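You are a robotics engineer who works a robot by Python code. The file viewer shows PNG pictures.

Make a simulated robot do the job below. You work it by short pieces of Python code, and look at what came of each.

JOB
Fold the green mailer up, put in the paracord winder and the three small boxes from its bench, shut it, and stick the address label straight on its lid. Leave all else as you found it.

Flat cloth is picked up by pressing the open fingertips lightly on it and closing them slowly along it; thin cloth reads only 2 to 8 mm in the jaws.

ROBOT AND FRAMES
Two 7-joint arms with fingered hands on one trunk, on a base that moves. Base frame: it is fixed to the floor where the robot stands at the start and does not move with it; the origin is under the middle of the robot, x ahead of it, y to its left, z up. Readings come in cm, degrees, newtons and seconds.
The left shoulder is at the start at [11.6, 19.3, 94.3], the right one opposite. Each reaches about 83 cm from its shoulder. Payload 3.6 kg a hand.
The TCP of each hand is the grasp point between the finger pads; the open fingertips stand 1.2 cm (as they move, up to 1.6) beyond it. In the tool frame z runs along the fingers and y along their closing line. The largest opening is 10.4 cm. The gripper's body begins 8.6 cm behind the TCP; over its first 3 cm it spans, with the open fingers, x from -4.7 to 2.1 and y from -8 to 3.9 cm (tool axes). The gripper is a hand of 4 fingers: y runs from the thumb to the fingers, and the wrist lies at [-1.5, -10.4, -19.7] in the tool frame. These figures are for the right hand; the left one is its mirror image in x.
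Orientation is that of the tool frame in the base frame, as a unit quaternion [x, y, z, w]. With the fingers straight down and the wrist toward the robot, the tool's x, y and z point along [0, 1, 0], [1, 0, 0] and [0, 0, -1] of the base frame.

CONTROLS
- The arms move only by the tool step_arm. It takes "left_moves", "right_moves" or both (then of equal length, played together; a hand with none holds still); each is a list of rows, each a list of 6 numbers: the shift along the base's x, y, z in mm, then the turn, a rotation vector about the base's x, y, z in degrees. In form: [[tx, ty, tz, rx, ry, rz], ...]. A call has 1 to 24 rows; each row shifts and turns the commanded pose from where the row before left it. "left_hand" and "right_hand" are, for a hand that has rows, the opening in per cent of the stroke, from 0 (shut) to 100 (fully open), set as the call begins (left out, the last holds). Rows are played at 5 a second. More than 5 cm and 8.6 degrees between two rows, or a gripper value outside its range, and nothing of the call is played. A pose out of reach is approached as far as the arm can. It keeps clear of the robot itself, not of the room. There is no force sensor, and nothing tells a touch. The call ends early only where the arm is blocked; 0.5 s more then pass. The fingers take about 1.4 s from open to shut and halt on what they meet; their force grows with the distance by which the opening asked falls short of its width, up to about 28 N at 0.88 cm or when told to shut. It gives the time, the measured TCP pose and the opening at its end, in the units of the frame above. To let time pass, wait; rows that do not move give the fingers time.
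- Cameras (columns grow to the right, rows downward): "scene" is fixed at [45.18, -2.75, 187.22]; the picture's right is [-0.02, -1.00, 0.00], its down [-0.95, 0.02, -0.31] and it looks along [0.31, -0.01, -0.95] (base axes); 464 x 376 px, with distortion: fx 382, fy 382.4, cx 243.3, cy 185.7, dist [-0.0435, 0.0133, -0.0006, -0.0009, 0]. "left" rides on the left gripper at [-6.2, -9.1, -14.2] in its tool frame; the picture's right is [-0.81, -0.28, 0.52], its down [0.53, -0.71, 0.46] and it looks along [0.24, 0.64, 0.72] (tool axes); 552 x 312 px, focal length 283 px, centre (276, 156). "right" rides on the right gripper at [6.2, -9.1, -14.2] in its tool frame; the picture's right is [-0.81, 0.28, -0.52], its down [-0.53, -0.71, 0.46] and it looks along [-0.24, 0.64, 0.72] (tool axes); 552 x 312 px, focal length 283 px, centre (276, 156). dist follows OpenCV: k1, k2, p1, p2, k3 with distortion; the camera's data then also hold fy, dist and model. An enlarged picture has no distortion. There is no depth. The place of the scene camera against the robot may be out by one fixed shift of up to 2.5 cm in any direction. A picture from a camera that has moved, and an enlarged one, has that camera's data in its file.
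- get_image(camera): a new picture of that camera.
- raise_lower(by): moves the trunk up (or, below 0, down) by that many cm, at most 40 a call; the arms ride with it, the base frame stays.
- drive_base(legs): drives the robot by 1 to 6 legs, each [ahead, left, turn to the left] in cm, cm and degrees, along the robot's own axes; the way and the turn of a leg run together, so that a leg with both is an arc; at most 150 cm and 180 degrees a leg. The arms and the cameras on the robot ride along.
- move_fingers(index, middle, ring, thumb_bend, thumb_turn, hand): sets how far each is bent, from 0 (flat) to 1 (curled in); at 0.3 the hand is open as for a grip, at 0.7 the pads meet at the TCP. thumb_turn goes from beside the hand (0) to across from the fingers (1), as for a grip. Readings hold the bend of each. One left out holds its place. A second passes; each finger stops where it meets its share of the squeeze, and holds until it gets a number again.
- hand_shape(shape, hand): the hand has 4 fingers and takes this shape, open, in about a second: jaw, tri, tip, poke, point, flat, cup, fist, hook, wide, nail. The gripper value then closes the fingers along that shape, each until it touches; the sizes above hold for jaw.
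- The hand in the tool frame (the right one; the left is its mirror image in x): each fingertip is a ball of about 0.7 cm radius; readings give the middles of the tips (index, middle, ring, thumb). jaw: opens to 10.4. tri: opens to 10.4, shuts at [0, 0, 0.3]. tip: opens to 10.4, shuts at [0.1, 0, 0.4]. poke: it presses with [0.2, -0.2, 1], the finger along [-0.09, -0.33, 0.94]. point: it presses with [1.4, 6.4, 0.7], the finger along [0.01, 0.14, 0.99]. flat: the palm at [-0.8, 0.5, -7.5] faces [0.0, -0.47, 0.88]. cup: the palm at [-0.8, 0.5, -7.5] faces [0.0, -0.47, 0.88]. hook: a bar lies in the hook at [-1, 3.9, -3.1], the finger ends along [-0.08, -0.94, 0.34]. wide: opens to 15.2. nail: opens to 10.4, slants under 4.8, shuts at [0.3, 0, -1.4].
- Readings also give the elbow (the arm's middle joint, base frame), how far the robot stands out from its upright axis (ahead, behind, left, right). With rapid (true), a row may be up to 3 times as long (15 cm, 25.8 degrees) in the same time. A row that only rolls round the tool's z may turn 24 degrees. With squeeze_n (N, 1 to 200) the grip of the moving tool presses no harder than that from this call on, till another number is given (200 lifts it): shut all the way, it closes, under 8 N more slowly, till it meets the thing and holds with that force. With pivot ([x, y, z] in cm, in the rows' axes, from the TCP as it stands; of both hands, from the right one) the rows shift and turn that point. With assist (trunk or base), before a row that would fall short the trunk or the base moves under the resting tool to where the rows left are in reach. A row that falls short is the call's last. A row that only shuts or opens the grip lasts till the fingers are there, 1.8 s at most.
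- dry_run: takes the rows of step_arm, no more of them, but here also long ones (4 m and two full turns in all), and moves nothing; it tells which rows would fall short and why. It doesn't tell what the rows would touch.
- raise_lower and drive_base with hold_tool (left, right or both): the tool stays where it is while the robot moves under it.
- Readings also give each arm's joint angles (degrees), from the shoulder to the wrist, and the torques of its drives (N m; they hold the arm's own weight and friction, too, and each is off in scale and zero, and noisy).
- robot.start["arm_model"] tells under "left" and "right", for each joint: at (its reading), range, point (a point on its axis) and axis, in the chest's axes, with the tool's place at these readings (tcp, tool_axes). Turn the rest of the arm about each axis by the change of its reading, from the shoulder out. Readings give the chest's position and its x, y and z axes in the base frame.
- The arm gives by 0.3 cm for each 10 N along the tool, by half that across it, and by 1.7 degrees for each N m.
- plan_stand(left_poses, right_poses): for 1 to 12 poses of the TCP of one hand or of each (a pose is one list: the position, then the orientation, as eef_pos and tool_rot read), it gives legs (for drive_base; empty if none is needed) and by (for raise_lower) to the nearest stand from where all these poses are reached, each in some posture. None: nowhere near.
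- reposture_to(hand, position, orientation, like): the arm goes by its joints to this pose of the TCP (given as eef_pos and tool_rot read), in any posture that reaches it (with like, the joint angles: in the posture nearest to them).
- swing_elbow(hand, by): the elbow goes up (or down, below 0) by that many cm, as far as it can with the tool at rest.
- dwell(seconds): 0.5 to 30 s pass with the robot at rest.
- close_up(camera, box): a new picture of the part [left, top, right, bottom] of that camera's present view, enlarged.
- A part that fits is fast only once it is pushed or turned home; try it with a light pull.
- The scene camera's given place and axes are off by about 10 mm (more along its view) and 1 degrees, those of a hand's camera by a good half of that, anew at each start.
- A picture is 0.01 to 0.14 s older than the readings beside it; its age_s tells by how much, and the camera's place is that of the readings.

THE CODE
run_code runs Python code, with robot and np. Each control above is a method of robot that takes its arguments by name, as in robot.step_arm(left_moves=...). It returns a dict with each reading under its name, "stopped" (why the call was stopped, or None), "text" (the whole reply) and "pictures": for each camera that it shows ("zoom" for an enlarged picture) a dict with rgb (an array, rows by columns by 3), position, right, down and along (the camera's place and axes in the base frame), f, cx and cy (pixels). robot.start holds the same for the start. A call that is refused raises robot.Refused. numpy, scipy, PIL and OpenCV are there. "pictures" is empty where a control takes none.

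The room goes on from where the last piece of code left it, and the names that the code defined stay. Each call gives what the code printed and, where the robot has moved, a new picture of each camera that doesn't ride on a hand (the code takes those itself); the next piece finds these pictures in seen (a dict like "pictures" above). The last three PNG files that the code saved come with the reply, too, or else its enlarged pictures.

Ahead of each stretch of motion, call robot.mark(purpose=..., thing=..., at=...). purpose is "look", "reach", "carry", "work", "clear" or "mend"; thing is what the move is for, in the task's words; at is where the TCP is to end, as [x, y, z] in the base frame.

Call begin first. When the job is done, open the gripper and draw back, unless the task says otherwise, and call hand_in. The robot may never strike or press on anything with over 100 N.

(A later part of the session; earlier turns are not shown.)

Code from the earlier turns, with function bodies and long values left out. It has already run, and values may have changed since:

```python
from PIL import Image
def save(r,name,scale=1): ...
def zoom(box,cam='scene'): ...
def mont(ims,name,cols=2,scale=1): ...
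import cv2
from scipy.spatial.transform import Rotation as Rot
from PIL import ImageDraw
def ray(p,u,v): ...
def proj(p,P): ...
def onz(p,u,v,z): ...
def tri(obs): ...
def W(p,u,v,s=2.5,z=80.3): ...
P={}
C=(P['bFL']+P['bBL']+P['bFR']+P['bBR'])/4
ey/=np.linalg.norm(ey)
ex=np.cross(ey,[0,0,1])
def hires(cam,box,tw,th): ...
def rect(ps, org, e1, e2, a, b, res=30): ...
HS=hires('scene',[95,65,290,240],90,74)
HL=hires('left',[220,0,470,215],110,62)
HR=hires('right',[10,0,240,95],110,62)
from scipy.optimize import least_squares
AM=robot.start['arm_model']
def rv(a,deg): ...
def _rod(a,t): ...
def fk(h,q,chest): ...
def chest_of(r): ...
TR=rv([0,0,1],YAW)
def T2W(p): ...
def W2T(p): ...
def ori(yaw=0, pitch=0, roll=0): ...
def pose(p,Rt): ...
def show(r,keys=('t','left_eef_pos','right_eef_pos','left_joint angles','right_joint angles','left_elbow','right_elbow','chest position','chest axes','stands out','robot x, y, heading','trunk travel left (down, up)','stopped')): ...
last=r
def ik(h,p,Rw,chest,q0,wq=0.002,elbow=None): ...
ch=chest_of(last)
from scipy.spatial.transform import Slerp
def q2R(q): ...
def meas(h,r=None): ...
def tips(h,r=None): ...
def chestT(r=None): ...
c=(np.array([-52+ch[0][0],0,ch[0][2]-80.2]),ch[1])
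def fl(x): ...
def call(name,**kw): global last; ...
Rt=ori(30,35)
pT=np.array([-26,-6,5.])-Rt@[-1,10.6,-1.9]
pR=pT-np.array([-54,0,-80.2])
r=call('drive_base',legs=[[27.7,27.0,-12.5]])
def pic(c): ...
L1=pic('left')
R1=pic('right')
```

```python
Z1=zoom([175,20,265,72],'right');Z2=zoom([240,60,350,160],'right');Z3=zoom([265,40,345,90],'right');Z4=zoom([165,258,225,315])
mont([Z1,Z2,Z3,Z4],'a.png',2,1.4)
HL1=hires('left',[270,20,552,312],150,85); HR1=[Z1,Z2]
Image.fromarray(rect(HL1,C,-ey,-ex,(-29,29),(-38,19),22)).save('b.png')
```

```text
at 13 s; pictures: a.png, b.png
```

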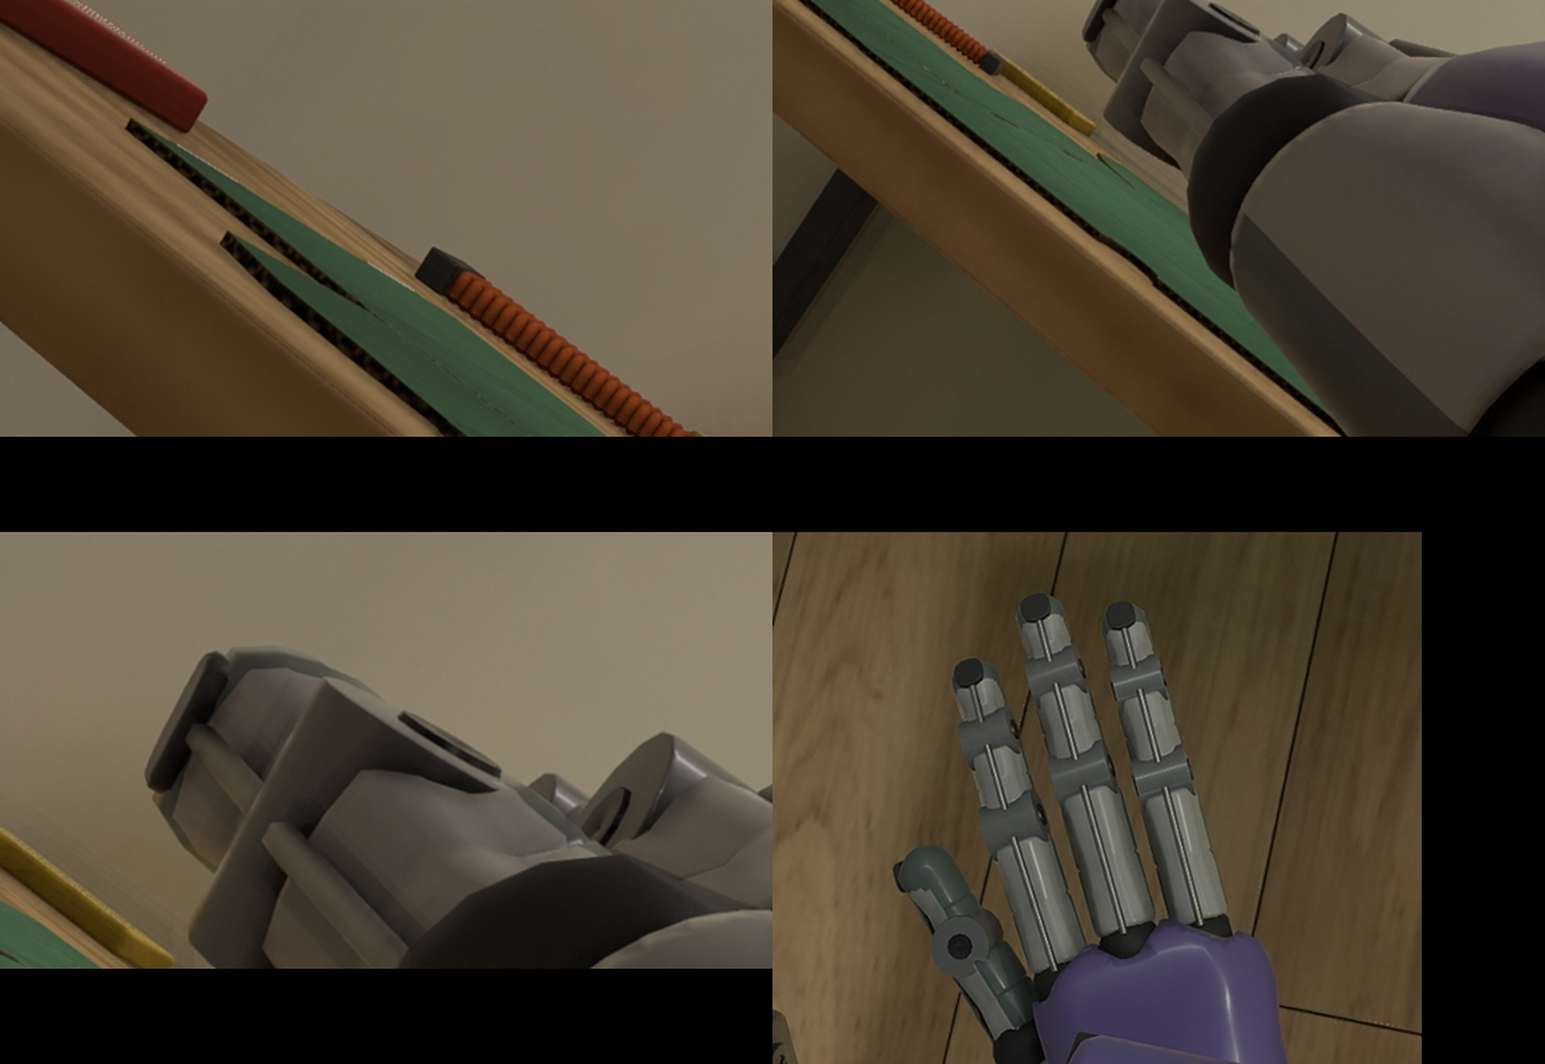

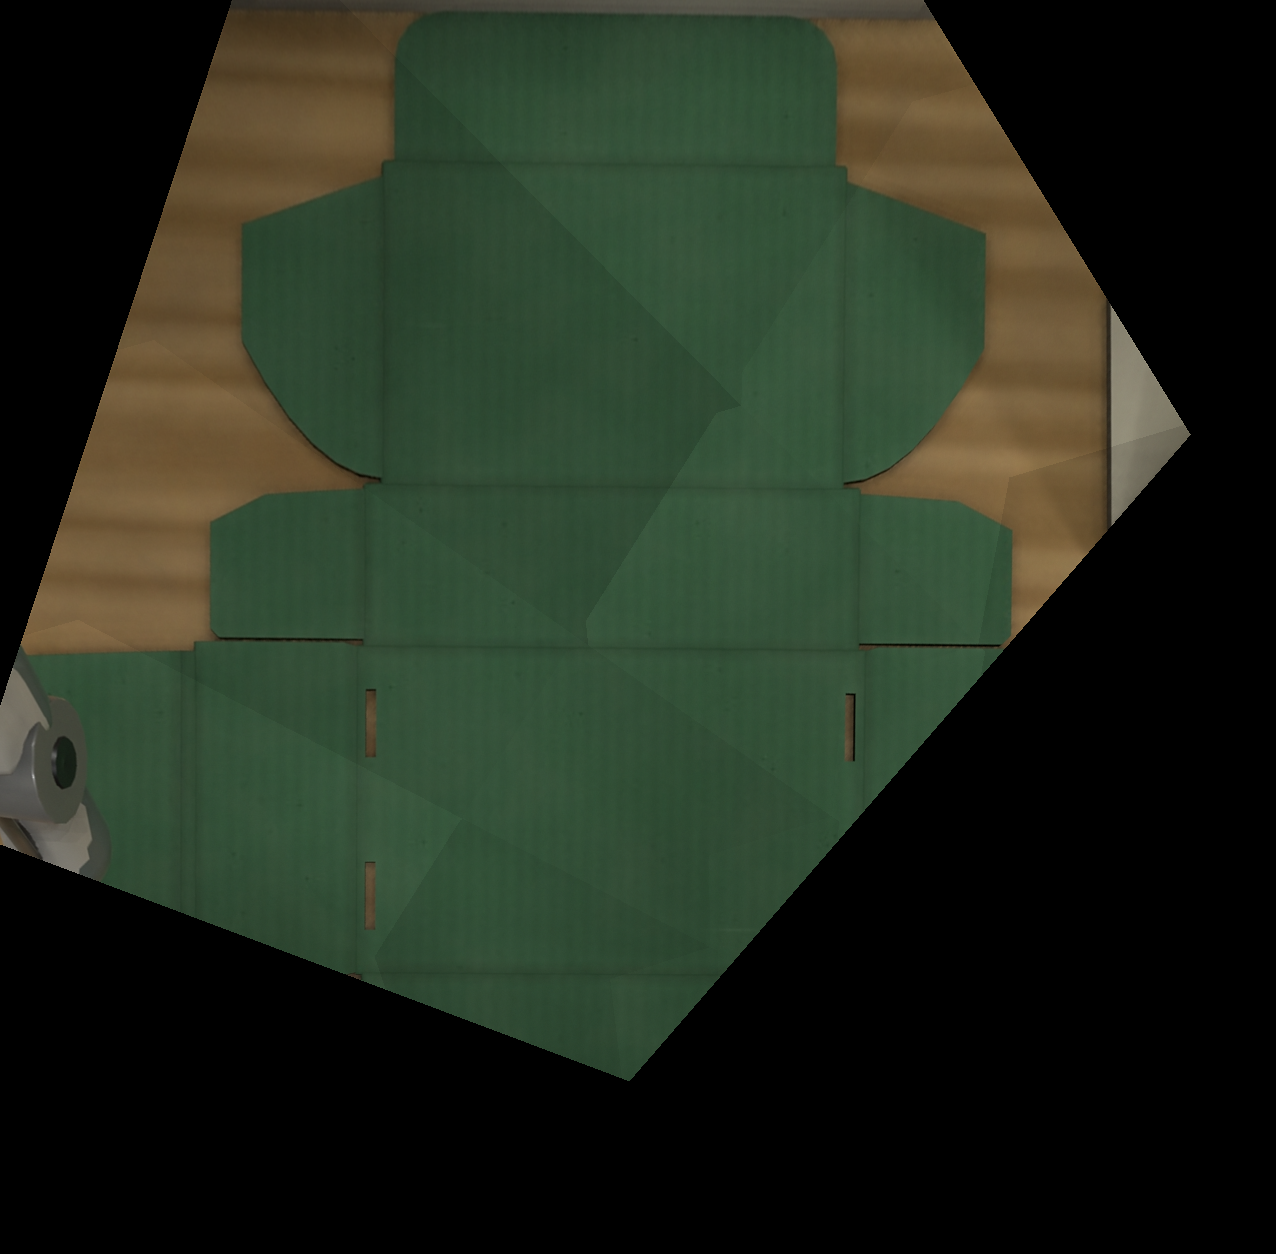

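```python
cmd={h:meas(h) for h in ('left','right')}
def ang(Ra,Rb): return np.degrees(np.linalg.norm(Rot.from_matrix(Rb@Ra.T).as_rotvec()))
def sample(start,wps,v=3.5,w=7.0,n=None,ease=True):
    ps=[np.array(start[0],float)];Rs=[start[1]];d=[0]
    for wp in wps:
        p=np.array(wp[0],float);R_=wp[1] if wp[1] is not None else Rs[-1]
        vv=wp[2] if len(wp)>2 else v
        d.append(d[-1]+max(np.linalg.norm(p-ps[-1])/vv,ang(Rs[-1],R_)/w,1e-4));ps.append(p);Rs.append(R_)
    d=np.array(d);ps=np.array(ps)
    need=int(np.ceil(d[-1]-1e-6))+(1 if ease and d[-1]>2 else 0); need=max(need,1)
    if n is None: n=need
    wts=np.ones(n)
    if ease and n>2: wts[0]=wts[-1]=0.5
    s=np.minimum(np.cumsum(wts)/wts.sum()*d[-1],d[-1])
    sl=Slerp(d,Rot.from_matrix(np.array(Rs)))
    return [(np.array([np.interp(t,d,ps[:,k]) for k in range(3)]),sl(t).as_matrix()) for t in s]
def torows(start,poses):
    rows=[];p0,R0_=start
    for p,R_ in poses:
        rows.append(fl(np.r_[TR@(p-p0)*10,np.degrees(TR@Rot.from_matrix(R_@R0_.T).as_rotvec())]));p0,R0_=p,R_
    return rows
def plan(left=None,right=None,v=3.5,w=7.0,ease=True):
    wp={h:x for h,x in (('left',left),('right',right)) if x is not None}
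    n=max(len(sample(cmd[h],x,v,w,ease=ease)) for h,x in wp.items())
    return {h:sample(cmd[h],x,v,w,n,ease) for h,x in wp.items()}
def dry(left=None,right=None,v=3.5,w=7.0):
    pl=plan(left,right,v,w); n=len(next(iter(pl.values())))
    if n>24:
        idx=np.unique(np.linspace(0,n-1,24).round().astype(int)); pl={h:[x[i] for i in idx] for h,x in pl.items()}
    r=robot.dry_run(**{h+'_moves':torows(cmd[h],x) for h,x in pl.items()}); print('dry',n,'rows:',r['text']); return r
def play(pl,**kw):
    n=len(next(iter(pl.values()))); k=int(np.ceil(n/24)); cuts=np.linspace(0,n,k+1).round().astype(int)
    for a,b in zip(cuts[:-1],cuts[1:]):
        r=call('step_arm',**{h+'_moves':torows(cmd[h],x[a:b]) for h,x in pl.items()},**kw); kw={}
        for h,x in pl.items(): cmd[h]=x[b-1]
        if r.get('stopped'):
            print(r['text']); 
            for h in pl: cmd[h]=meas(h)
            break
    for h in pl: rep(h)
    return r
def rep(h):
    p,R_=meas(h); print(h,'t',last['t'],'at',p,'err',p-cmd[h][0],'rot err',np.degrees(Rot.from_matrix(R_@cmd[h][1].T).as_rotvec()).round(1),'w',last[h+'_width'],'q',last[h+'_joint angles'])
def go(left=None,right=None,v=3.5,w=7.0,ease=True,**kw): return play(plan(left,right,v,w,ease),**kw)
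def mark(purpose,thing,p): robot.mark(purpose=purpose,thing=thing,at=fl(T2W(p)))
wp=[([4,0.5,7],ori(-80))]
dry(left=wp)
mark('reach','green mailer, base',[4,0,1])
r=go(left=wp,left_hand=70); print(r['text'])
L2=pic('left');R2=pic('right'); mont([L2,R2],'a.png',1,2)
```

```text
dry 13 rows: every row is in reach
left fingertips at the last pose, as now bent (base frame): [[86.5, 6.0, 86.8], [88.2, 5.9, 86.7], [89.9, 5.7, 87.1], [87.6, 17.7, 86.9]]
left t 16.3 at [3.99 0.62 7.11] err [-0.01  0.12  0.11] rot err [ 0.  -0.1 -0.2] w 7.56 q [101.0, 24.3, -76.4, 71.1, 96.3, -61.0, -41.7]
t: 16.3
left_eef_pos: [87.23, 11.84, 87.31]
left_tool_rot: [1.0, -0.024, 0.001, 0.0]
left_width: 7.56
left_shape: jaw
left_bend: [0.42, 0.42, 0.42, 0.41, 0.99]
left_fingertips: [[-0.65, 4.28, 0.41], [1.17, 4.33, 0.38], [2.76, 4.46, 0.03], [0.01, -4.37, 0.38]]
left_joint angles: [101.0, 24.3, -76.4, 71.1, 96.3, -61.0, -41.7]
left_joint torques: [12.96, 0.51, 9.89, 2.1, 0.43, 0.66, 0.02]
left_elbow: [71.31, 44.69, 107.72]
right_eef_pos: [48.64, 10.54, 77.5]
right_tool_rot: [0.563, 0.769, 0.244, 0.179]
right_width: 9.6
right_shape: flat
right_bend: [0.01, 0.0, 0.0, 0.7, 0.0]
right_fingertips: [[1.21, 9.61, -2.31], [-1.12, 10.53, -1.86], [-3.29, 9.77, -2.37], [3.91, 5.68, -4.58]]
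right_joint angles: [-18.7, 54.8, -41.5, 134.9, 85.1, 34.1, -77.0]
right_joint torques: [-2.27, 4.65, 0.49, 6.23, -0.44, 0.18, 0.12]
right_elbow: [15.38, -17.53, 101.32]
left joints allow a turn about the tool's z of: [40.0, -180.0]
trunk travel left (down, up): [-39.4, 14.2]
robot x, y, heading: [30.35, 23.74, -12.5]
stands out: [63.7, 26.0, 36.9, 51.0]
chest position: [35.5, 22.64, 117.07]
chest axes: [[0.856, -0.1894, -0.481], [0.216, 0.9764, 0.0], [0.4697, -0.1039, 0.8767]]
at 16 s; pictures: scene, a.png
```

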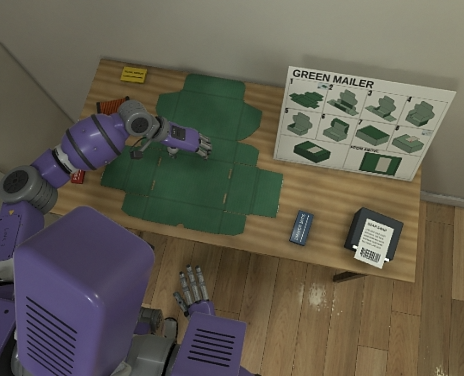

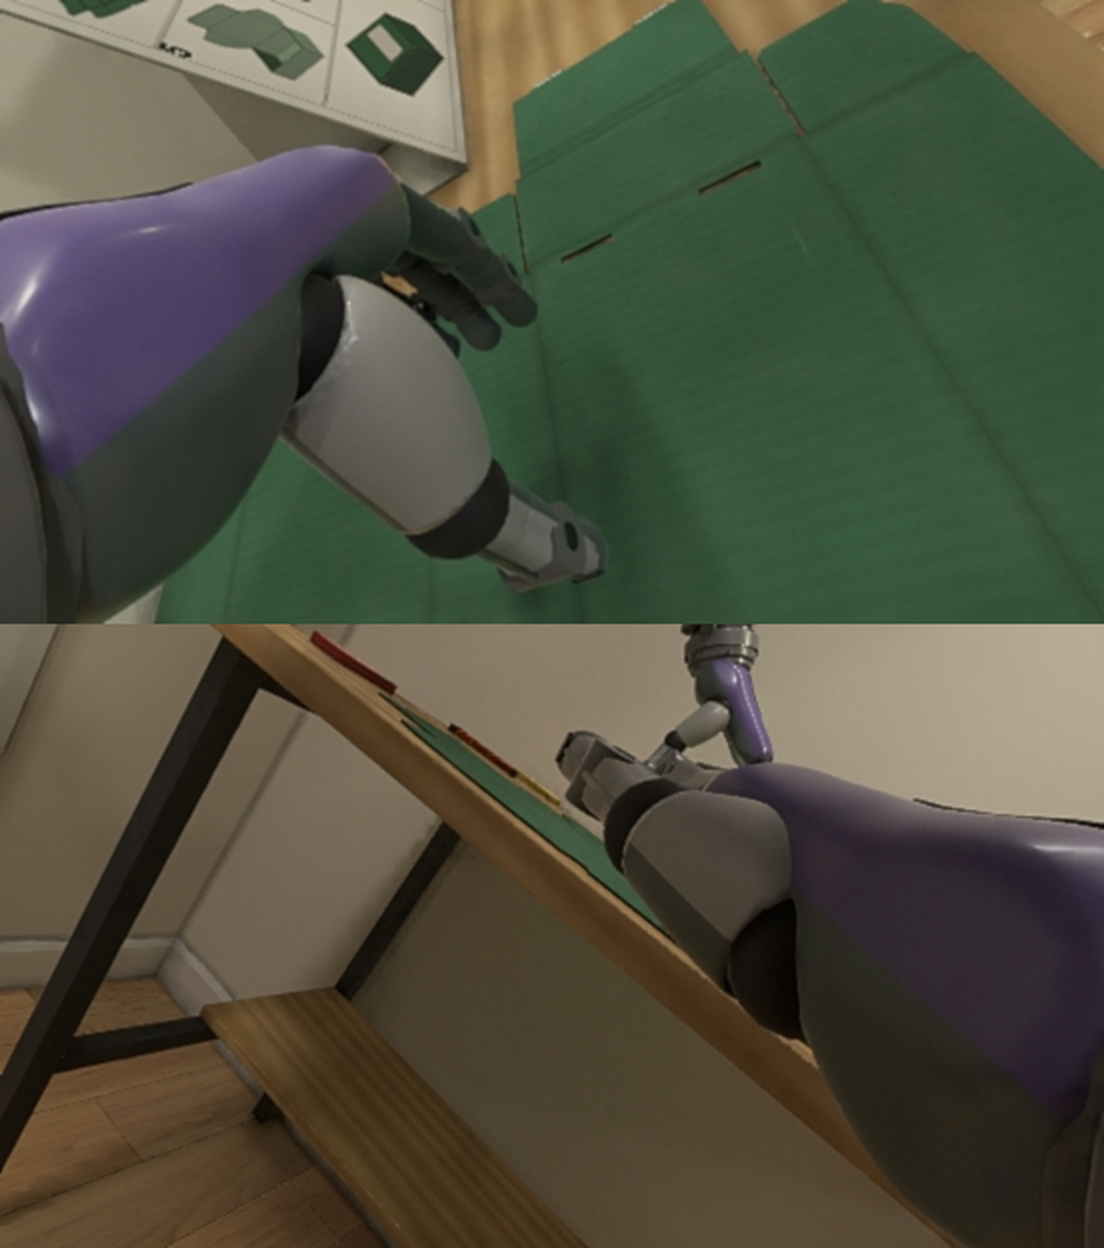

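```python
HL2=hires('left',[235,0,552,150],150,85)
def green(im):
    f=im.astype('float32'); return np.clip(((f[...,1]-f[...,0])/(f[...,1]+f[...,0]+30)-0.03)/0.12,0,1)
RES=30
def rg(H): return rect(H,C,-ey,-ex,(-30,30),(-40,20),RES)
ref=green(rg(HS))
keys=['iLF','iLB','iRF','iRB','oLF','oLB','oRF','oRB','eFL1','eFR1','eBR1','dL1','dR1','lidFL','lidFR','notch','slL1','slL2','slL3','slL4','lidBL','lidBR']
F2={k:np.array([(P[k]-C)@ex,(P[k]-C)@ey]) for k in keys}
for i,k in enumerate(['slL1','slL2','slL3','slL4']): F2['slR%d'%(i+1)]=F2[k]*[1,-1]
F2['eBL1']=F2['eBR1']*[1,-1]
def px(xy): return np.array([(-xy[1]+30)*RES,(-xy[0]+40)*RES])
views={'L0':('left',HL,(1.5,1.2)),'R0':('right',HR,(1.2,1.1)),'L1':('left',HL1,(1.3,1.2)),'L2':('left',HL2,(1.2,1.2))}
OBS=[]
def bestpic(H,Pw):
    b=None
    for p in H:
        uv=proj(p,Pw)[0];h,w=p['rgb'].shape[:2];m=min(uv[0],w-uv[0],uv[1],h-uv[1])
        if b is None or m>b[0]: b=(m,p,uv)
    return b
for k,xy in F2.items():
    m,p,uv=bestpic(HS,C+xy[0]*ex+xy[1]*ey); OBS.append(('scene','S',k,p,uv))
for vn,(cam,H,off) in views.items():
    im=rg(H); g=green(im); out=[]
    for k,xy in F2.items():
        a=px(xy).round().astype(int); hw=27; T_=ref[a[1]-hw:a[1]+hw+1,a[0]-hw:a[0]+hw+1]
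        o=np.array(off)+[0.035*max(xy[0],0)*(vn=='L0'),0]; b=px(xy+o).round().astype(int); sw=hw+24
        Sx=g[b[1]-sw:b[1]+sw+1,b[0]-sw:b[0]+sw+1]
        if (im[b[1]-hw:b[1]+hw+1,b[0]-hw:b[0]+hw+1].sum(2)==0).any(): continue
        cc=cv2.matchTemplate(Sx,T_,cv2.TM_CCOEFF_NORMED); j,i=np.unravel_index(cc.argmax(),cc.shape)
        if cc.max()<0.85 or min(i,j)==0 or max(i,j)==48: continue
        d=(b+[i-24,j-24]-a)/RES; xy2=xy+[-d[1],-d[0]]
        m,p,uv=bestpic(H,C+xy2[0]*ex+xy2[1]*ey); OBS.append((cam,vn,k,p,uv)); out.append((k,(xy2-xy).round(2).tolist(),round(float(cc.max()),2)))
    print(vn,out)
```

```text
L0 [('iRF', [1.0, 0.8], 1.0), ('iRB', [1.27, 0.7], 1.0), ('oRF', [1.07, 0.9], 0.99), ('oRB', [1.37, 0.83], 0.98), ('eFR1', [0.97, 0.97], 0.99), ('eBR1', [1.57, 0.8], 1.0), ('dL1', [2.63, 1.63], 1.0), ('dR1', [2.0, 0.73], 1.0), ('lidFL', [2.57, 1.37], 0.99), ('lidFR', [2.13, 0.87], 0.99), ('slL4', [1.47, 1.5], 0.99), ('lidBL', [2.17, 1.43], 0.91), ('lidBR', [1.73, 0.93], 0.96), ('slR2', [1.37, 0.97], 0.99), ('slR4', [1.2, 1.0], 0.99)]
R0 [('iRF', [0.9, 0.63], 1.0), ('iRB', [1.2, 0.67], 1.0), ('oRF', [0.9, 0.8], 0.97), ('oRB', [1.23, 0.83], 0.97), ('eFR1', [0.8, 0.83], 0.99), ('eBR1', [1.43, 0.9], 1.0), ('dR1', [1.83, 1.0], 1.0), ('slR1', [1.27, 1.1], 0.97), ('slR2', [1.2, 1.07], 0.98), ('slR4', [0.97, 1.07], 0.97)]
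L1 [('oLB', [1.33, 1.37], 1.0), ('eBR1', [1.07, 1.0], 1.0), ('dL1', [1.67, 1.23], 1.0), ('dR1', [1.23, 0.83], 1.0), ('lidFL', [1.63, 1.1], 1.0), ('lidFR', [1.33, 0.9], 0.99), ('slL1', [1.27, 1.27], 0.98), ('slL2', [1.2, 1.3], 0.97), ('slL3', [1.2, 1.33], 0.98), ('slL4', [1.13, 1.33], 0.98), ('lidBL', [1.4, 1.23], 0.97), ('lidBR', [1.13, 1.07], 0.98), ('slR1', [1.03, 1.13], 0.98), ('slR2', [1.03, 1.17], 0.98), ('eBL1', [1.4, 1.33], 1.0)]
L2 []
at 16 s; pictures: 103_zoom.png, 104_zoom.png, 105_zoom.png
```

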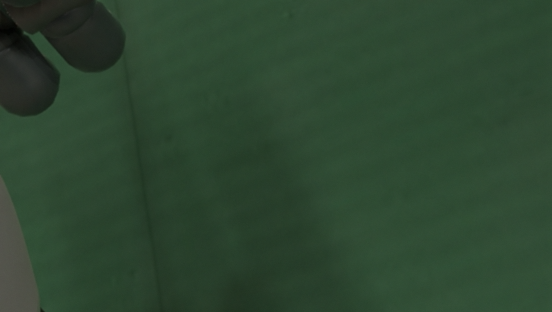

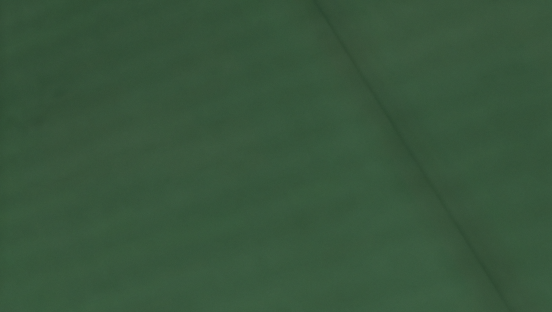

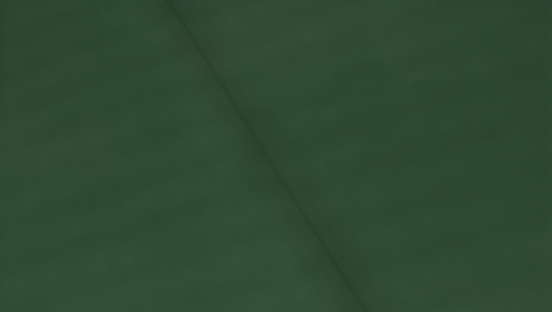

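```python
Image.fromarray(rect(HL2,C,-ey,-ex,(-29,29),(-38,19),22)).crop((500,500,1276,1254)).save('a.png')
def drawtips(p,h,r=None,s=2,rad=0.7,im=None):
    if im is None:
        im=Image.fromarray(p['rgb']); im=im.resize((int(im.width*s),int(im.height*s)),Image.LANCZOS)
    d=ImageDraw.Draw(im)
    for t in tips(h,r):
        Pw=T2W(t); uv=proj(p,Pw)[0]*s; z=(Pw-p['position'])@p['along']; rr=abs(rad/z*p['f']*s)
        d.ellipse([uv[0]-rr,uv[1]-rr,uv[0]+rr,uv[1]+rr],outline=(255,0,0))
    return np.array(im)
ZL=zoom([200,120,340,200],'left'); ZL2=zoom([230,230,370,310],'left'); ZS=zoom([165,258,225,315]); ZS2=zoom([170,122,230,172])
rL2=last
mont([drawtips(ZL,'left',s=1.3),drawtips(ZL2,'left',s=1.3),drawtips(ZS,'right',s=1.3),drawtips(ZS2,'left',s=1.3)],'b.png')
```

```text
at 16 s; pictures: a.png, b.png
```

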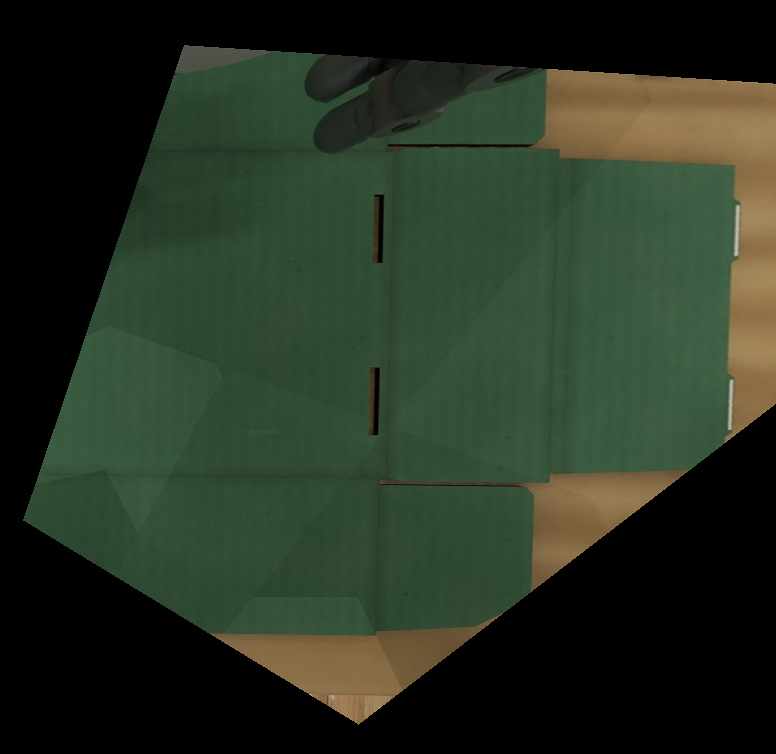

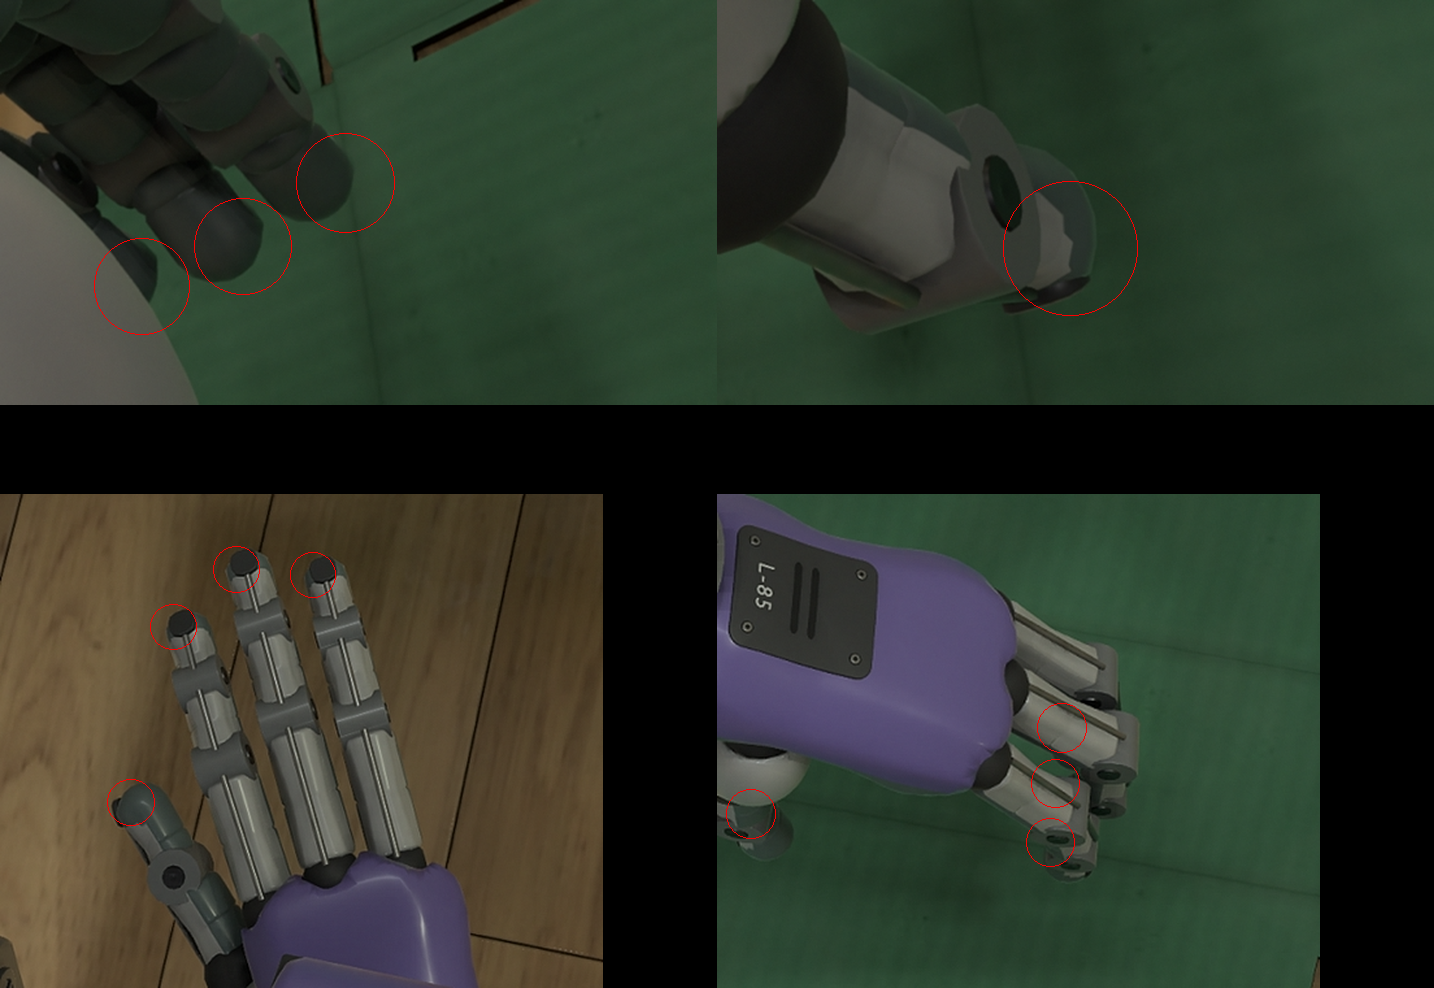

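```python
for vn,(cam,H,off) in {'L2':('left',HL2,(1.0,-0.3))}.items():
    im=rg(H); g=green(im); out=[]
    for k,xy in F2.items():
        a=px(xy).round().astype(int); hw=22; T_=ref[a[1]-hw:a[1]+hw+1,a[0]-hw:a[0]+hw+1]
        b=px(xy+off).round().astype(int); sw=hw+24
        Sx=g[b[1]-sw:b[1]+sw+1,b[0]-sw:b[0]+sw+1]
        if (im[b[1]-hw:b[1]+hw+1,b[0]-hw:b[0]+hw+1].sum(2)==0).any(): continue
        cc=cv2.matchTemplate(Sx,T_,cv2.TM_CCOEFF_NORMED); j,i=np.unravel_index(cc.argmax(),cc.shape)
        if cc.max()<0.85 or min(i,j)==0 or max(i,j)==48: continue
        d=(b+[i-24,j-24]-a)/RES; xy2=xy+[-d[1],-d[0]]
        m,p,uv=bestpic(H,C+xy2[0]*ex+xy2[1]*ey); OBS.append((cam,vn,k,p,uv)); out.append((k,(xy2-xy).round(2).tolist(),round(float(cc.max()),2)))
    print(vn,out)
tl=[T2W(t) for t in tips('left',rL2)]; tr_=[T2W(t) for t in tips('right',rL2)]
TOBS=[('left',ZL,(303,172),tl[0],.08),('left',ZL,(214,234),tl[1],.08),('left',ZL2,(315,212),tl[3],.12),
('scene',ZS,(185,140),tr_[0],.12),('scene',ZS,(247,80),tr_[1],.12),('scene',ZS,(325,86),tr_[2],.12),('scene',ZS,(135,312),tr_[3],.12),('scene',ZS2,(51,342),tl[3],.12),('scene',ZS2,(351,364),tl[0],.12)]
TOBS=[(c,p,np.array(uv)/1.3,Pw,s) for c,p,uv,Pw,s in TOBS]
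def corr(p,x):
    Rc=np.array([p['right'],p['down'],p['along']]).T; U,_,Vt=np.linalg.svd(Rc); Rc=U@Vt
    R2_=Rc@Rot.from_rotvec(np.radians(x[3:6])).as_matrix(); q=dict(p)
    q['position']=np.array(p['position'])+Rc@x[:3]; q['right'],q['down'],q['along']=R2_.T; return q
KS=list(F2); CI={'scene':0,'left':1,'right':2}; VN=['L0','R0','L1','L2']
def resid(x,verbose=False):
    cx=x[:18].reshape(3,6); z=x[18]; vx=x[19:43].reshape(4,6); pts=x[43:].reshape(-1,2); res=[]
    for cam,vn,k,p,uv in OBS:
        q=corr(p,cx[CI[cam]]+(vx[VN.index(vn)] if vn in VN else 0)); Pw=np.r_[pts[KS.index(k)],z]
        d=(proj(q,Pw)[0]-uv)/q['f']*np.linalg.norm(Pw-q['position']); res+=list(d/0.04)
    for cam,p,uv,Pw,s in TOBS:
        q=corr(p,cx[CI[cam]]); d=(proj(q,Pw)[0]-uv)/q['f']*np.linalg.norm(Pw-q['position']); res+=list(d/s)
        if verbose: print(cam,d)
    res+=list(cx[0]/[1.5,1.5,2,.8,.8,.8])+list(cx[1]/[.4,.4,.5,.45,.45,.45])+list(cx[2]/[.4,.4,.5,.45,.45,.45])+list((vx/[.06,.06,.06,.08,.08,.08]).ravel())
    return np.array(res)
x0=np.r_[np.zeros(18),80.3,np.zeros(24),np.array([(C+F2[k][0]*ex+F2[k][1]*ey)[:2]+[1,.8] for k in KS]).ravel()]
s=least_squares(resid,x0,loss='soft_l1'); print(s.cost,np.sqrt(np.mean(resid(s.x,True)**2)))
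CAL={c:s.x[:18].reshape(3,6)[i] for c,i in CI.items()}; print(CAL,'z',s.x[18], 'sd',np.sqrt(np.diag(np.linalg.inv(s.jac.T@s.jac)))[:19])
PT={k:W2T(np.r_[v,s.x[18]]) for k,v in zip(KS,s.x[43:].reshape(-1,2))}
for k,v in PT.items(): print(k,v,F2[k])
```

```text
L2 [('iRB', [0.97, -0.73], 0.99), ('oRF', [0.87, 0.07], 0.99), ('oRB', [1.0, -0.37], 0.99)]
left [ 0.14 -0.01]
left [-0.02 -0.03]
left [-0.16  0.04]
scene [ 0.02 -0.03]
scene [0.03 0.08]
scene [-0.05  0.07]
scene [0.28 0.01]
scene [ 0.   -0.11]
scene [-0.1  0.1]
18.501466402764372 0.49503000966196953
{'scene': array([ 0.17, -1.23, -1.12, -0.39, -0.23, -0.18]), 'left': array([ 0.35, -0.09, -0.53, -0.71,  0.39, -0.49]), 'right': array([ 0.04,  0.11,  0.18, -0.25, -0.06, -0.39])} z 80.24410489027488 sd [0.41 0.47 0.24 0.24 0.22 0.14 0.08 0.07 0.12 0.13 0.12 0.13 0.2  0.17 0.21 0.16 0.17 0.18 0.15]
iLF [-7.61 26.43  0.04] [-6.73 26.33]
iLB [ 6.03 26.55  0.04] [ 6.77 26.38]
iRF [ -7.18 -26.87   0.04] [ -6.73 -26.29]
iRB [  6.42 -26.76   0.04] [  6.76 -26.28]
oLF [-8.28 18.68  0.04] [-7.46 18.69]
oLB [ 6.79 18.88  0.04] [ 7.47 18.8 ]
oRF [ -7.95 -19.18   0.04] [ -7.43 -18.69]
oRB [  7.09 -19.06   0.04] [  7.48 -18.69]
eFL1 [-13.57  17.99   0.04] [-12.69  18.04]
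eFR1 [-13.38 -18.45   0.04] [-12.79 -17.94]
eBR1 [ 12.48 -18.28   0.04] [ 12.81 -17.96]
dL1 [25.59 16.91  0.04] [26.1  16.75]
dR1 [ 25.81 -16.81   0.04] [ 26.06 -16.6 ]
lidFL [28.54 10.57  0.04] [28.99 10.48]
lidFR [ 28.72 -10.37   0.04] [ 29.03 -10.29]
notch [-14.25  -0.11   0.04] [-13.5    0.18]
slL1 [ 4.79 11.08  0.04] [ 5.41 11.11]
slL2 [ 1.71 10.6   0.04] [ 2.38 10.64]
slL3 [-3.03 11.04  0.04] [-2.34 11.11]
slL4 [-6.1  10.59  0.04] [-5.36 10.68]
lidBL [14.2  10.44  0.04] [14.72 10.41]
lidBR [ 14.31 -10.55   0.04] [ 14.7  -10.36]
slR1 [  4.94 -11.4    0.04] [  5.41 -11.11]
slR2 [  1.89 -10.95   0.04] [  2.38 -10.64]
slR3 [ -2.87 -11.46   0.04] [ -2.34 -11.11]
slR4 [ -5.94 -11.05   0.04] [ -5.36 -10.68]
eBL1 [12.19 18.07  0.04] [12.81 17.96]
at 16 s; pictures: none, as the robot has not moved
```

```python
def fix(p,c):
    q=corr(p,CAL[c]); q['position']=W2T(q['position'])
    for k in ('right','down','along'): q[k]=TR.T@q[k]
    q['cam']=c; return q
def picT(c): return fix(robot.get_image(camera=c)['pictures'][c],c)
def zoomT(box,c='scene'): return fix(zoom([int(round(b)) for b in box],c),c)
def zoomAt(c,Pt,half):
    # enlarged view of camera c round bench point Pt, half width in cm
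    p=picT(c); uv=proj(p,np.array(Pt,float))[0]; z=(np.array(Pt)-p['position'])@p['along']; h,w=p['rgb'].shape[:2]
    a=min(half/z*p['f'],w/2); b=a*h/w
    u=np.clip(uv[0],a,w-a);v=np.clip(uv[1],b,h-b)
    return zoomT([u-a,v-b,u+a,v+b],c)
def Rx(d): return rv([1,0,0],d)
def Ry(d): return rv([0,1,0],d)
def Rz(d): return rv([0,0,1],d)
BX,BY,WH,WY,EL,OH,SP,IH,LL,LY,DL,TL=7.47,11.52,7.2,11.28,6.9,7.4,0.66,7.05,14.5,10.5,6.35,6.65
A0=dict(x=-0.59,y=-0.2,z=0.04,yaw=0.42,pitch=0,roll=0,F=0,B=0,eFL=0,eFR=0,eBL=0,eBR=0,oL=0,oR=0,s1L=0,s2L=0,s1R=0,s2R=0,lid=0,dL=0,dR=0,tuck=0)
def frames(a):
    # each panel: origin, u (along hinge), v (away from hinge), n (inner side)
    Rb=Rz(a['yaw'])@Ry(a['pitch'])@Rx(a['roll']); o=np.array([a['x'],a['y'],a['z']]); X,Y,Z=Rb.T
    def fold(o,u,v,n,t):
        c,s=np.cos(np.radians(t)),np.sin(np.radians(t)); return (o,u,v*c+n*s,n*c-v*s)
    f={'base':(o,Y,X,Z)}
    f['F']=fold(o-BX*X,Y,-X,Z,a['F']); f['B']=fold(o+BX*X,Y,X,Z,a['B'])
    o_,u,v,n=f['B']; f['lid']=fold(o_+WH*v,u,v,n,a['lid'])
    o_,u,v,n=f['lid']; f['tuck']=fold(o_+LL*v,u,v,n,a['tuck'])
    for sd,sg in (('L',1),('R',-1)):
        for wl in 'FB':
            o_,u,v,n=f[wl]; f['e'+wl+sd]=fold(o_+sg*WY*u,v,sg*u,n,a['e'+wl+sd])
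        o_,u,v,n=f['lid']; f['d'+sd]=fold(o_+sg*LY*u,v,sg*u,n,a['d'+sd])
        f['o'+sd]=fold(o+sg*BY*Y,X,sg*Y,Z,a['o'+sd])
        o_,u,v,n=f['o'+sd]; f['s'+sd]=fold(o_+OH*v,u,v,n,a['s1'+sd])
        o_,u,v,n=f['s'+sd]; f['i'+sd]=fold(o_+SP*v,u,v,n,a['s2'+sd])
    return f
ear=[(0.2,0),(0.2,6.5),(0.6,EL),(5.45,EL),(6.7,4.45),(7.0,0)]
dust=[(0.2,0),(0.45,1.2),(1.2,2.5),(2.3,3.6),(4.2,5.05),(6.4,DL),(11.55,DL),(13.8,0)]
POLY={'base':[(-BY,-BX),(BY,-BX),(BY,BX),(-BY,BX)],'F':[(-WY,0),(WY,0),(WY,WH),(1.1,WH),(0.7,WH-.8),(0,WH-1.05),(-.7,WH-.8),(-1.1,WH),(-WY,WH)],'B':[(-WY,0),(WY,0),(WY,WH),(-WY,WH)],
'lid':[(-LY,0),(LY,0),(LY,LL),(-LY,LL)],'tuck':[(-10,0),(10,0),(10,4.6),(9.4,6.05),(8,TL),(-8,TL),(-9.4,6.05),(-10,4.6)]}
for sd in 'LR':
    POLY['eF'+sd]=POLY['eB'+sd]=ear;POLY['d'+sd]=dust;POLY['o'+sd]=[(-7.52,0),(7.52,0),(7.52,OH),(-7.52,OH)];POLY['s'+sd]=[(-7.08,0),(7.08,0),(7.08,SP),(-7.08,SP)]
    POLY['i'+sd]=[(-7.08,0),(7.08,0),(6.82,IH),(5.2,IH),(5.1,IH+.35),(2.75,IH+.35),(2.65,IH),(-2.65,IH),(-2.75,IH+.35),(-5.1,IH+.35),(-5.2,IH),(-6.82,IH)]
def bp(a,k,u,v,n=0,f=None):
    o,U,V,N=(f or frames(a))[k]; return o+u*U+v*V+n*N
def overlay(p,a=None,s=1.5,keys=None,hands=(),grid=False):
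    im=Image.fromarray(p['rgb']); im=im.resize((int(im.width*s),int(im.height*s)),Image.LANCZOS); d=ImageDraw.Draw(im)
    if a is not None:
        f=frames(a)
        for k in keys or POLY:
            pl=POLY[k]+POLY[k][:1]; Q=np.array([bp(a,k,u,v,0,f) for u,v in pl])
            for A_,B_ in zip(Q[:-1],Q[1:]):
                S_=A_+np.linspace(0,1,13)[:,None]*(B_-A_); ok=(S_-p['position'])@p['along']>2
                if ok.sum()>1: d.line([tuple(x) for x in proj(p,S_[ok])*s],fill=(255,255,0),width=1)
    for h in hands:
        for t in tips(h):
            z=(t-p['position'])@p['along']
            if z>2:
                uv=proj(p,t)[0]*s; rr=0.7/z*p['f']*s; d.ellipse([uv[0]-rr,uv[1]-rr,uv[0]+rr,uv[1]+rr],outline=(255,0,0))
    return np.array(im)
def st(h): print(h,'bend',last[h+'_bend'],'tips',last[h+'_fingertips'],'tq',last[h+'_joint torques'],'\n tipsT',tips(h).round(2).tolist())
A=dict(A0)
st('left')
r=go(left=[([3.6,-0.3,2.0],ori(-80),2.5),([3.6,-0.3,0.85],None,0.6)]); st('left')
mont([overlay(picT('left'),A,1.6,hands=['left']),overlay(zoomT([90,60,300,250]),A,1.6,hands=['left'])],'a.png')
```

```text
left bend [0.42, 0.42, 0.42, 0.41, 0.99] tips [[-0.65, 4.28, 0.41], [1.17, 4.33, 0.38], [2.76, 4.46, 0.03], [0.01, -4.37, 0.38]] tq [12.96, 0.51, 9.89, 2.1, 0.43, 0.66, 0.02] 
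 tipsT [[4.08, -3.71, 6.7], [5.88, -3.45, 6.73], [7.47, -3.31, 7.09], [3.26, 4.93, 6.73]]
left t 17.7 at [ 3.85 -0.14  1.32] err [0.25 0.16 0.47] rot err [-0.  -0.4 -0.2] w 7.3 q [95.2, 21.4, -76.5, 66.3, 93.8, -56.6, -45.9]
left bend [0.43, 0.43, 0.42, 0.41, 0.99] tips [[-0.56, 4.15, 0.4], [1.11, 4.27, 0.3], [2.76, 4.46, 0.03], [0.01, -4.51, 0.21]] tq [8.87, 0.51, 4.38, 1.53, -0.12, -0.08, -0.08] 
 tipsT [[4.0, -4.32, 0.92], [5.67, -4.16, 1.03], [7.33, -4.07, 1.31], [3.1, 4.31, 1.1]]
at 18 s; pictures: scene, a.png
```

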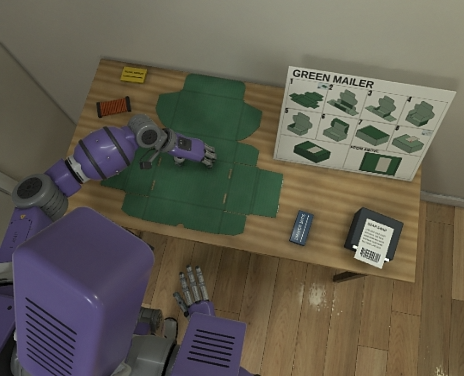

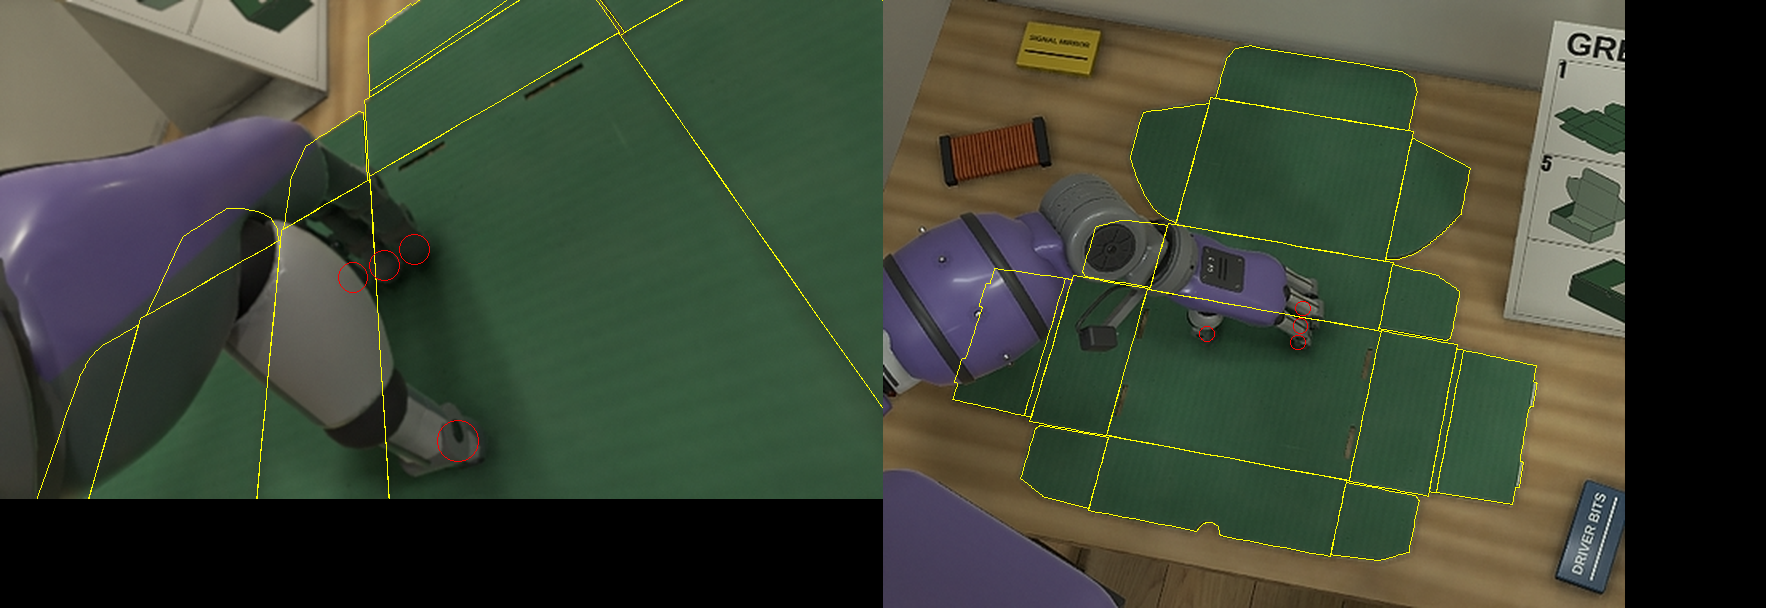

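```python
def tipPose(h,P_,Rt,k=1,tip=None):
    t=np.array(tip if tip is not None else last[h+'_fingertips'][k]); return np.array(P_,float)-Rt@t,Rt
RF=ori(30,35)
lw=[([3.2,-0.3,1.02],None),([-4.4,-0.3,1.02],None)]; rw=[tipPose('right',[-26.5,-1,-2.2],RF)]
dry(lw,rw,v=1.5)
mark('work','green mailer: draw it over the bench edge',[-4.4,-0.3,1])
r=go(lw,rw,v=1.5); st('left'); st('right')
A['x']-=8
mont([overlay(picT('right'),A,1.6,hands=['left','right']),overlay(zoomT([90,80,300,280]),A,1.6,hands=['left','right'])],'a.png')
```

```text
dry 7 rows: every row is in reach
left fingertips at the last pose, as now bent (base frame): [[78.2, 8.7, 80.8], [79.9, 8.6, 80.9], [81.5, 8.3, 81.2], [79.2, 17.3, 80.9]]
right fingertips at the last pose, as now bent (base frame): [[55.5, 18.7, 77.8], [57.2, 16.9, 78.0], [57.0, 14.5, 77.9], [50.3, 20.1, 77.5]]
left t 19.6 at [-4.1  -0.26  1.22] err [0.3  0.04 0.2 ] rot err [-0.2 -0.5 -0. ] w 7.03 q [92.8, 32.4, -80.7, 92.0, 84.2, -51.4, -27.8]
right t 19.6 at [-33.54  -3.68  -9.91] err [ 0.07  0.13 -0.15] rot err [-0.  -0.2  0.1] w 9.6 q [-9.3, 39.3, -48.9, 117.8, 76.5, 31.0, -73.2]
left bend [0.43, 0.42, 0.42, 0.43, 0.99] tips [[-0.59, 4.27, 0.39], [1.21, 4.41, 0.45], [2.76, 4.46, 0.03], [0.06, -4.34, 0.31]] tq [8.7, 1.37, 6.64, 2.99, 0.4, -0.59, 0.04] 
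 tipsT [[-3.94, -4.57, 0.85], [-2.14, -4.4, 0.81], [-0.61, -4.18, 1.24], [-4.79, 4.02, 0.89]]
right bend [0.01, 0.0, 0.0, 0.7, 0.0] tips [[1.21, 9.61, -2.31], [-1.12, 10.53, -1.86], [-3.29, 9.77, -2.37], [3.91, 5.68, -4.58]] tq [-3.17, 3.16, 0.03, 6.51, -0.27, 0.17, 0.04] 
 tipsT [[-28.5, 0.65, -2.49], [-26.46, -0.86, -2.33], [-26.16, -3.2, -2.34], [-33.77, 0.72, -2.9]]
at 20 s; pictures: scene, a.png
```

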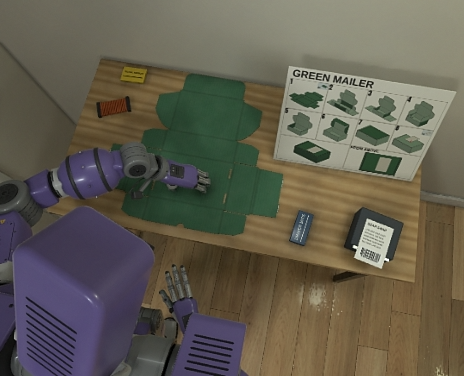

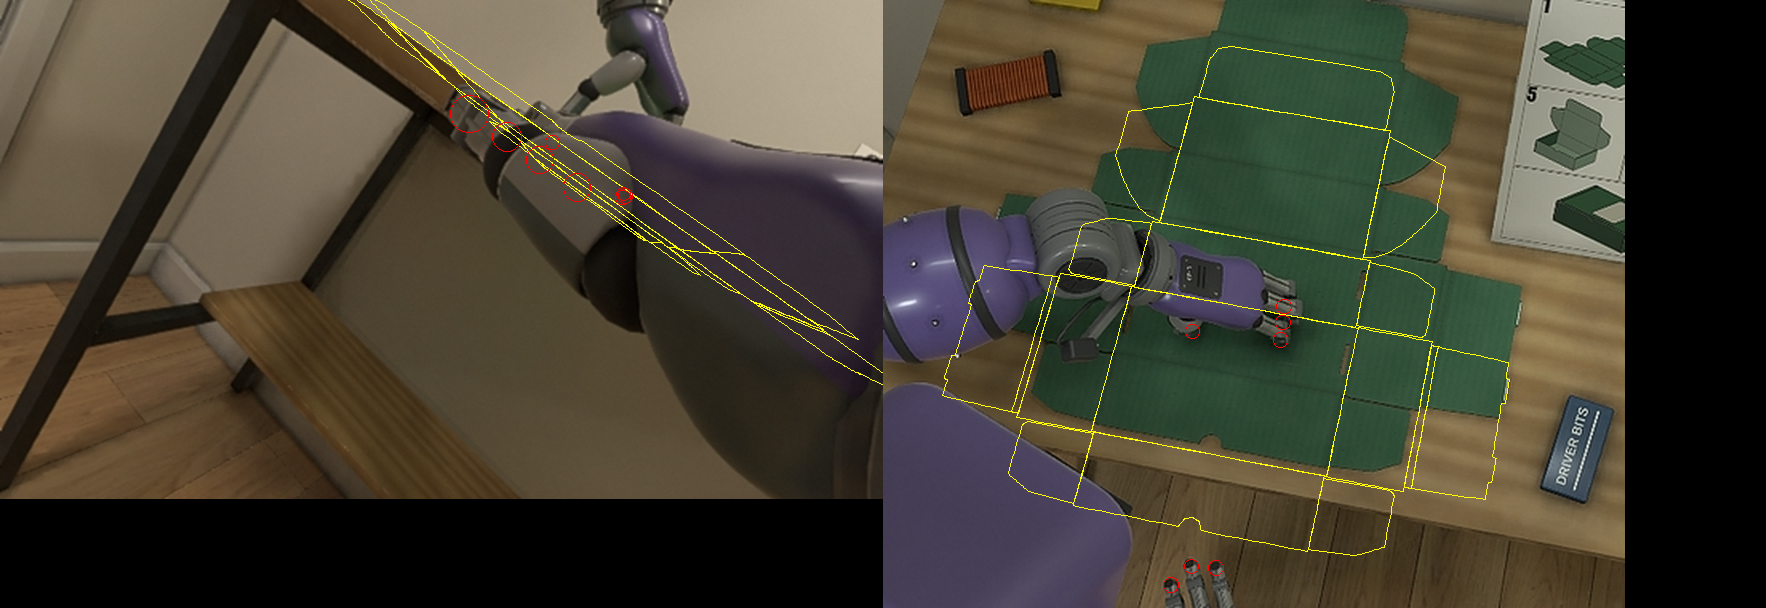

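```python
A['x']+=8
def axes(h,q,chest):
    m=AM[h];Rm=np.eye(3);ax=[]
    for i in range(7):
        a=np.array(m['axis'][i]);a=a/np.linalg.norm(a); ax.append(chest[1]@Rm@a); Rm=Rm@_rod(a,np.radians(q[i]-m['at'][i]))
    return np.array(ax)
cT=chestT()
Ms=[]
for q,t in (([101.0,24.3,-76.4,71.1,96.3,-61.0,-41.7],[0.43,0.66,0.02]),([95.2,21.4,-76.5,66.3,93.8,-56.6,-45.9],[-0.12,-0.08,-0.08]),([92.8,32.4,-80.7,92.0,84.2,-51.4,-27.8],[0.4,-0.59,0.04])):
    M=np.linalg.solve(axes('left',q,cT)[4:],t); Ms.append(M); print(M, 'ext',-(M-Ms[0]))
print(fk('left',last['left_joint angles'],cT)[2][5],meas('left')[0])
Z1=zoomAt('left',tips('left')[0],2.5);Z2=zoomAt('left',tips('left')[3],2.2);Z3=zoomAt('right',tips('left')[3]+[0,-4,4],9);Z4=zoomAt('scene',meas('left')[0],8)
mont([overlay(Z1,None,1.4,hands=['left']),overlay(Z2,None,1.4,hands=['left']),overlay(Z3,None,1.4,hands=['left']),overlay(Z4,None,1.4)],'a.png')
```

```text
[-0.79 -0.19  0.06] ext [-0. -0. -0.]
[ 0.13 -0.03 -0.06] ext [-0.92 -0.16  0.12]
[ 0.2   0.62 -0.39] ext [-0.99 -0.81  0.45]
[-4.61 10.5  20.98] [-4.1  -0.26  1.22]
at 20 s; pictures: a.png
```

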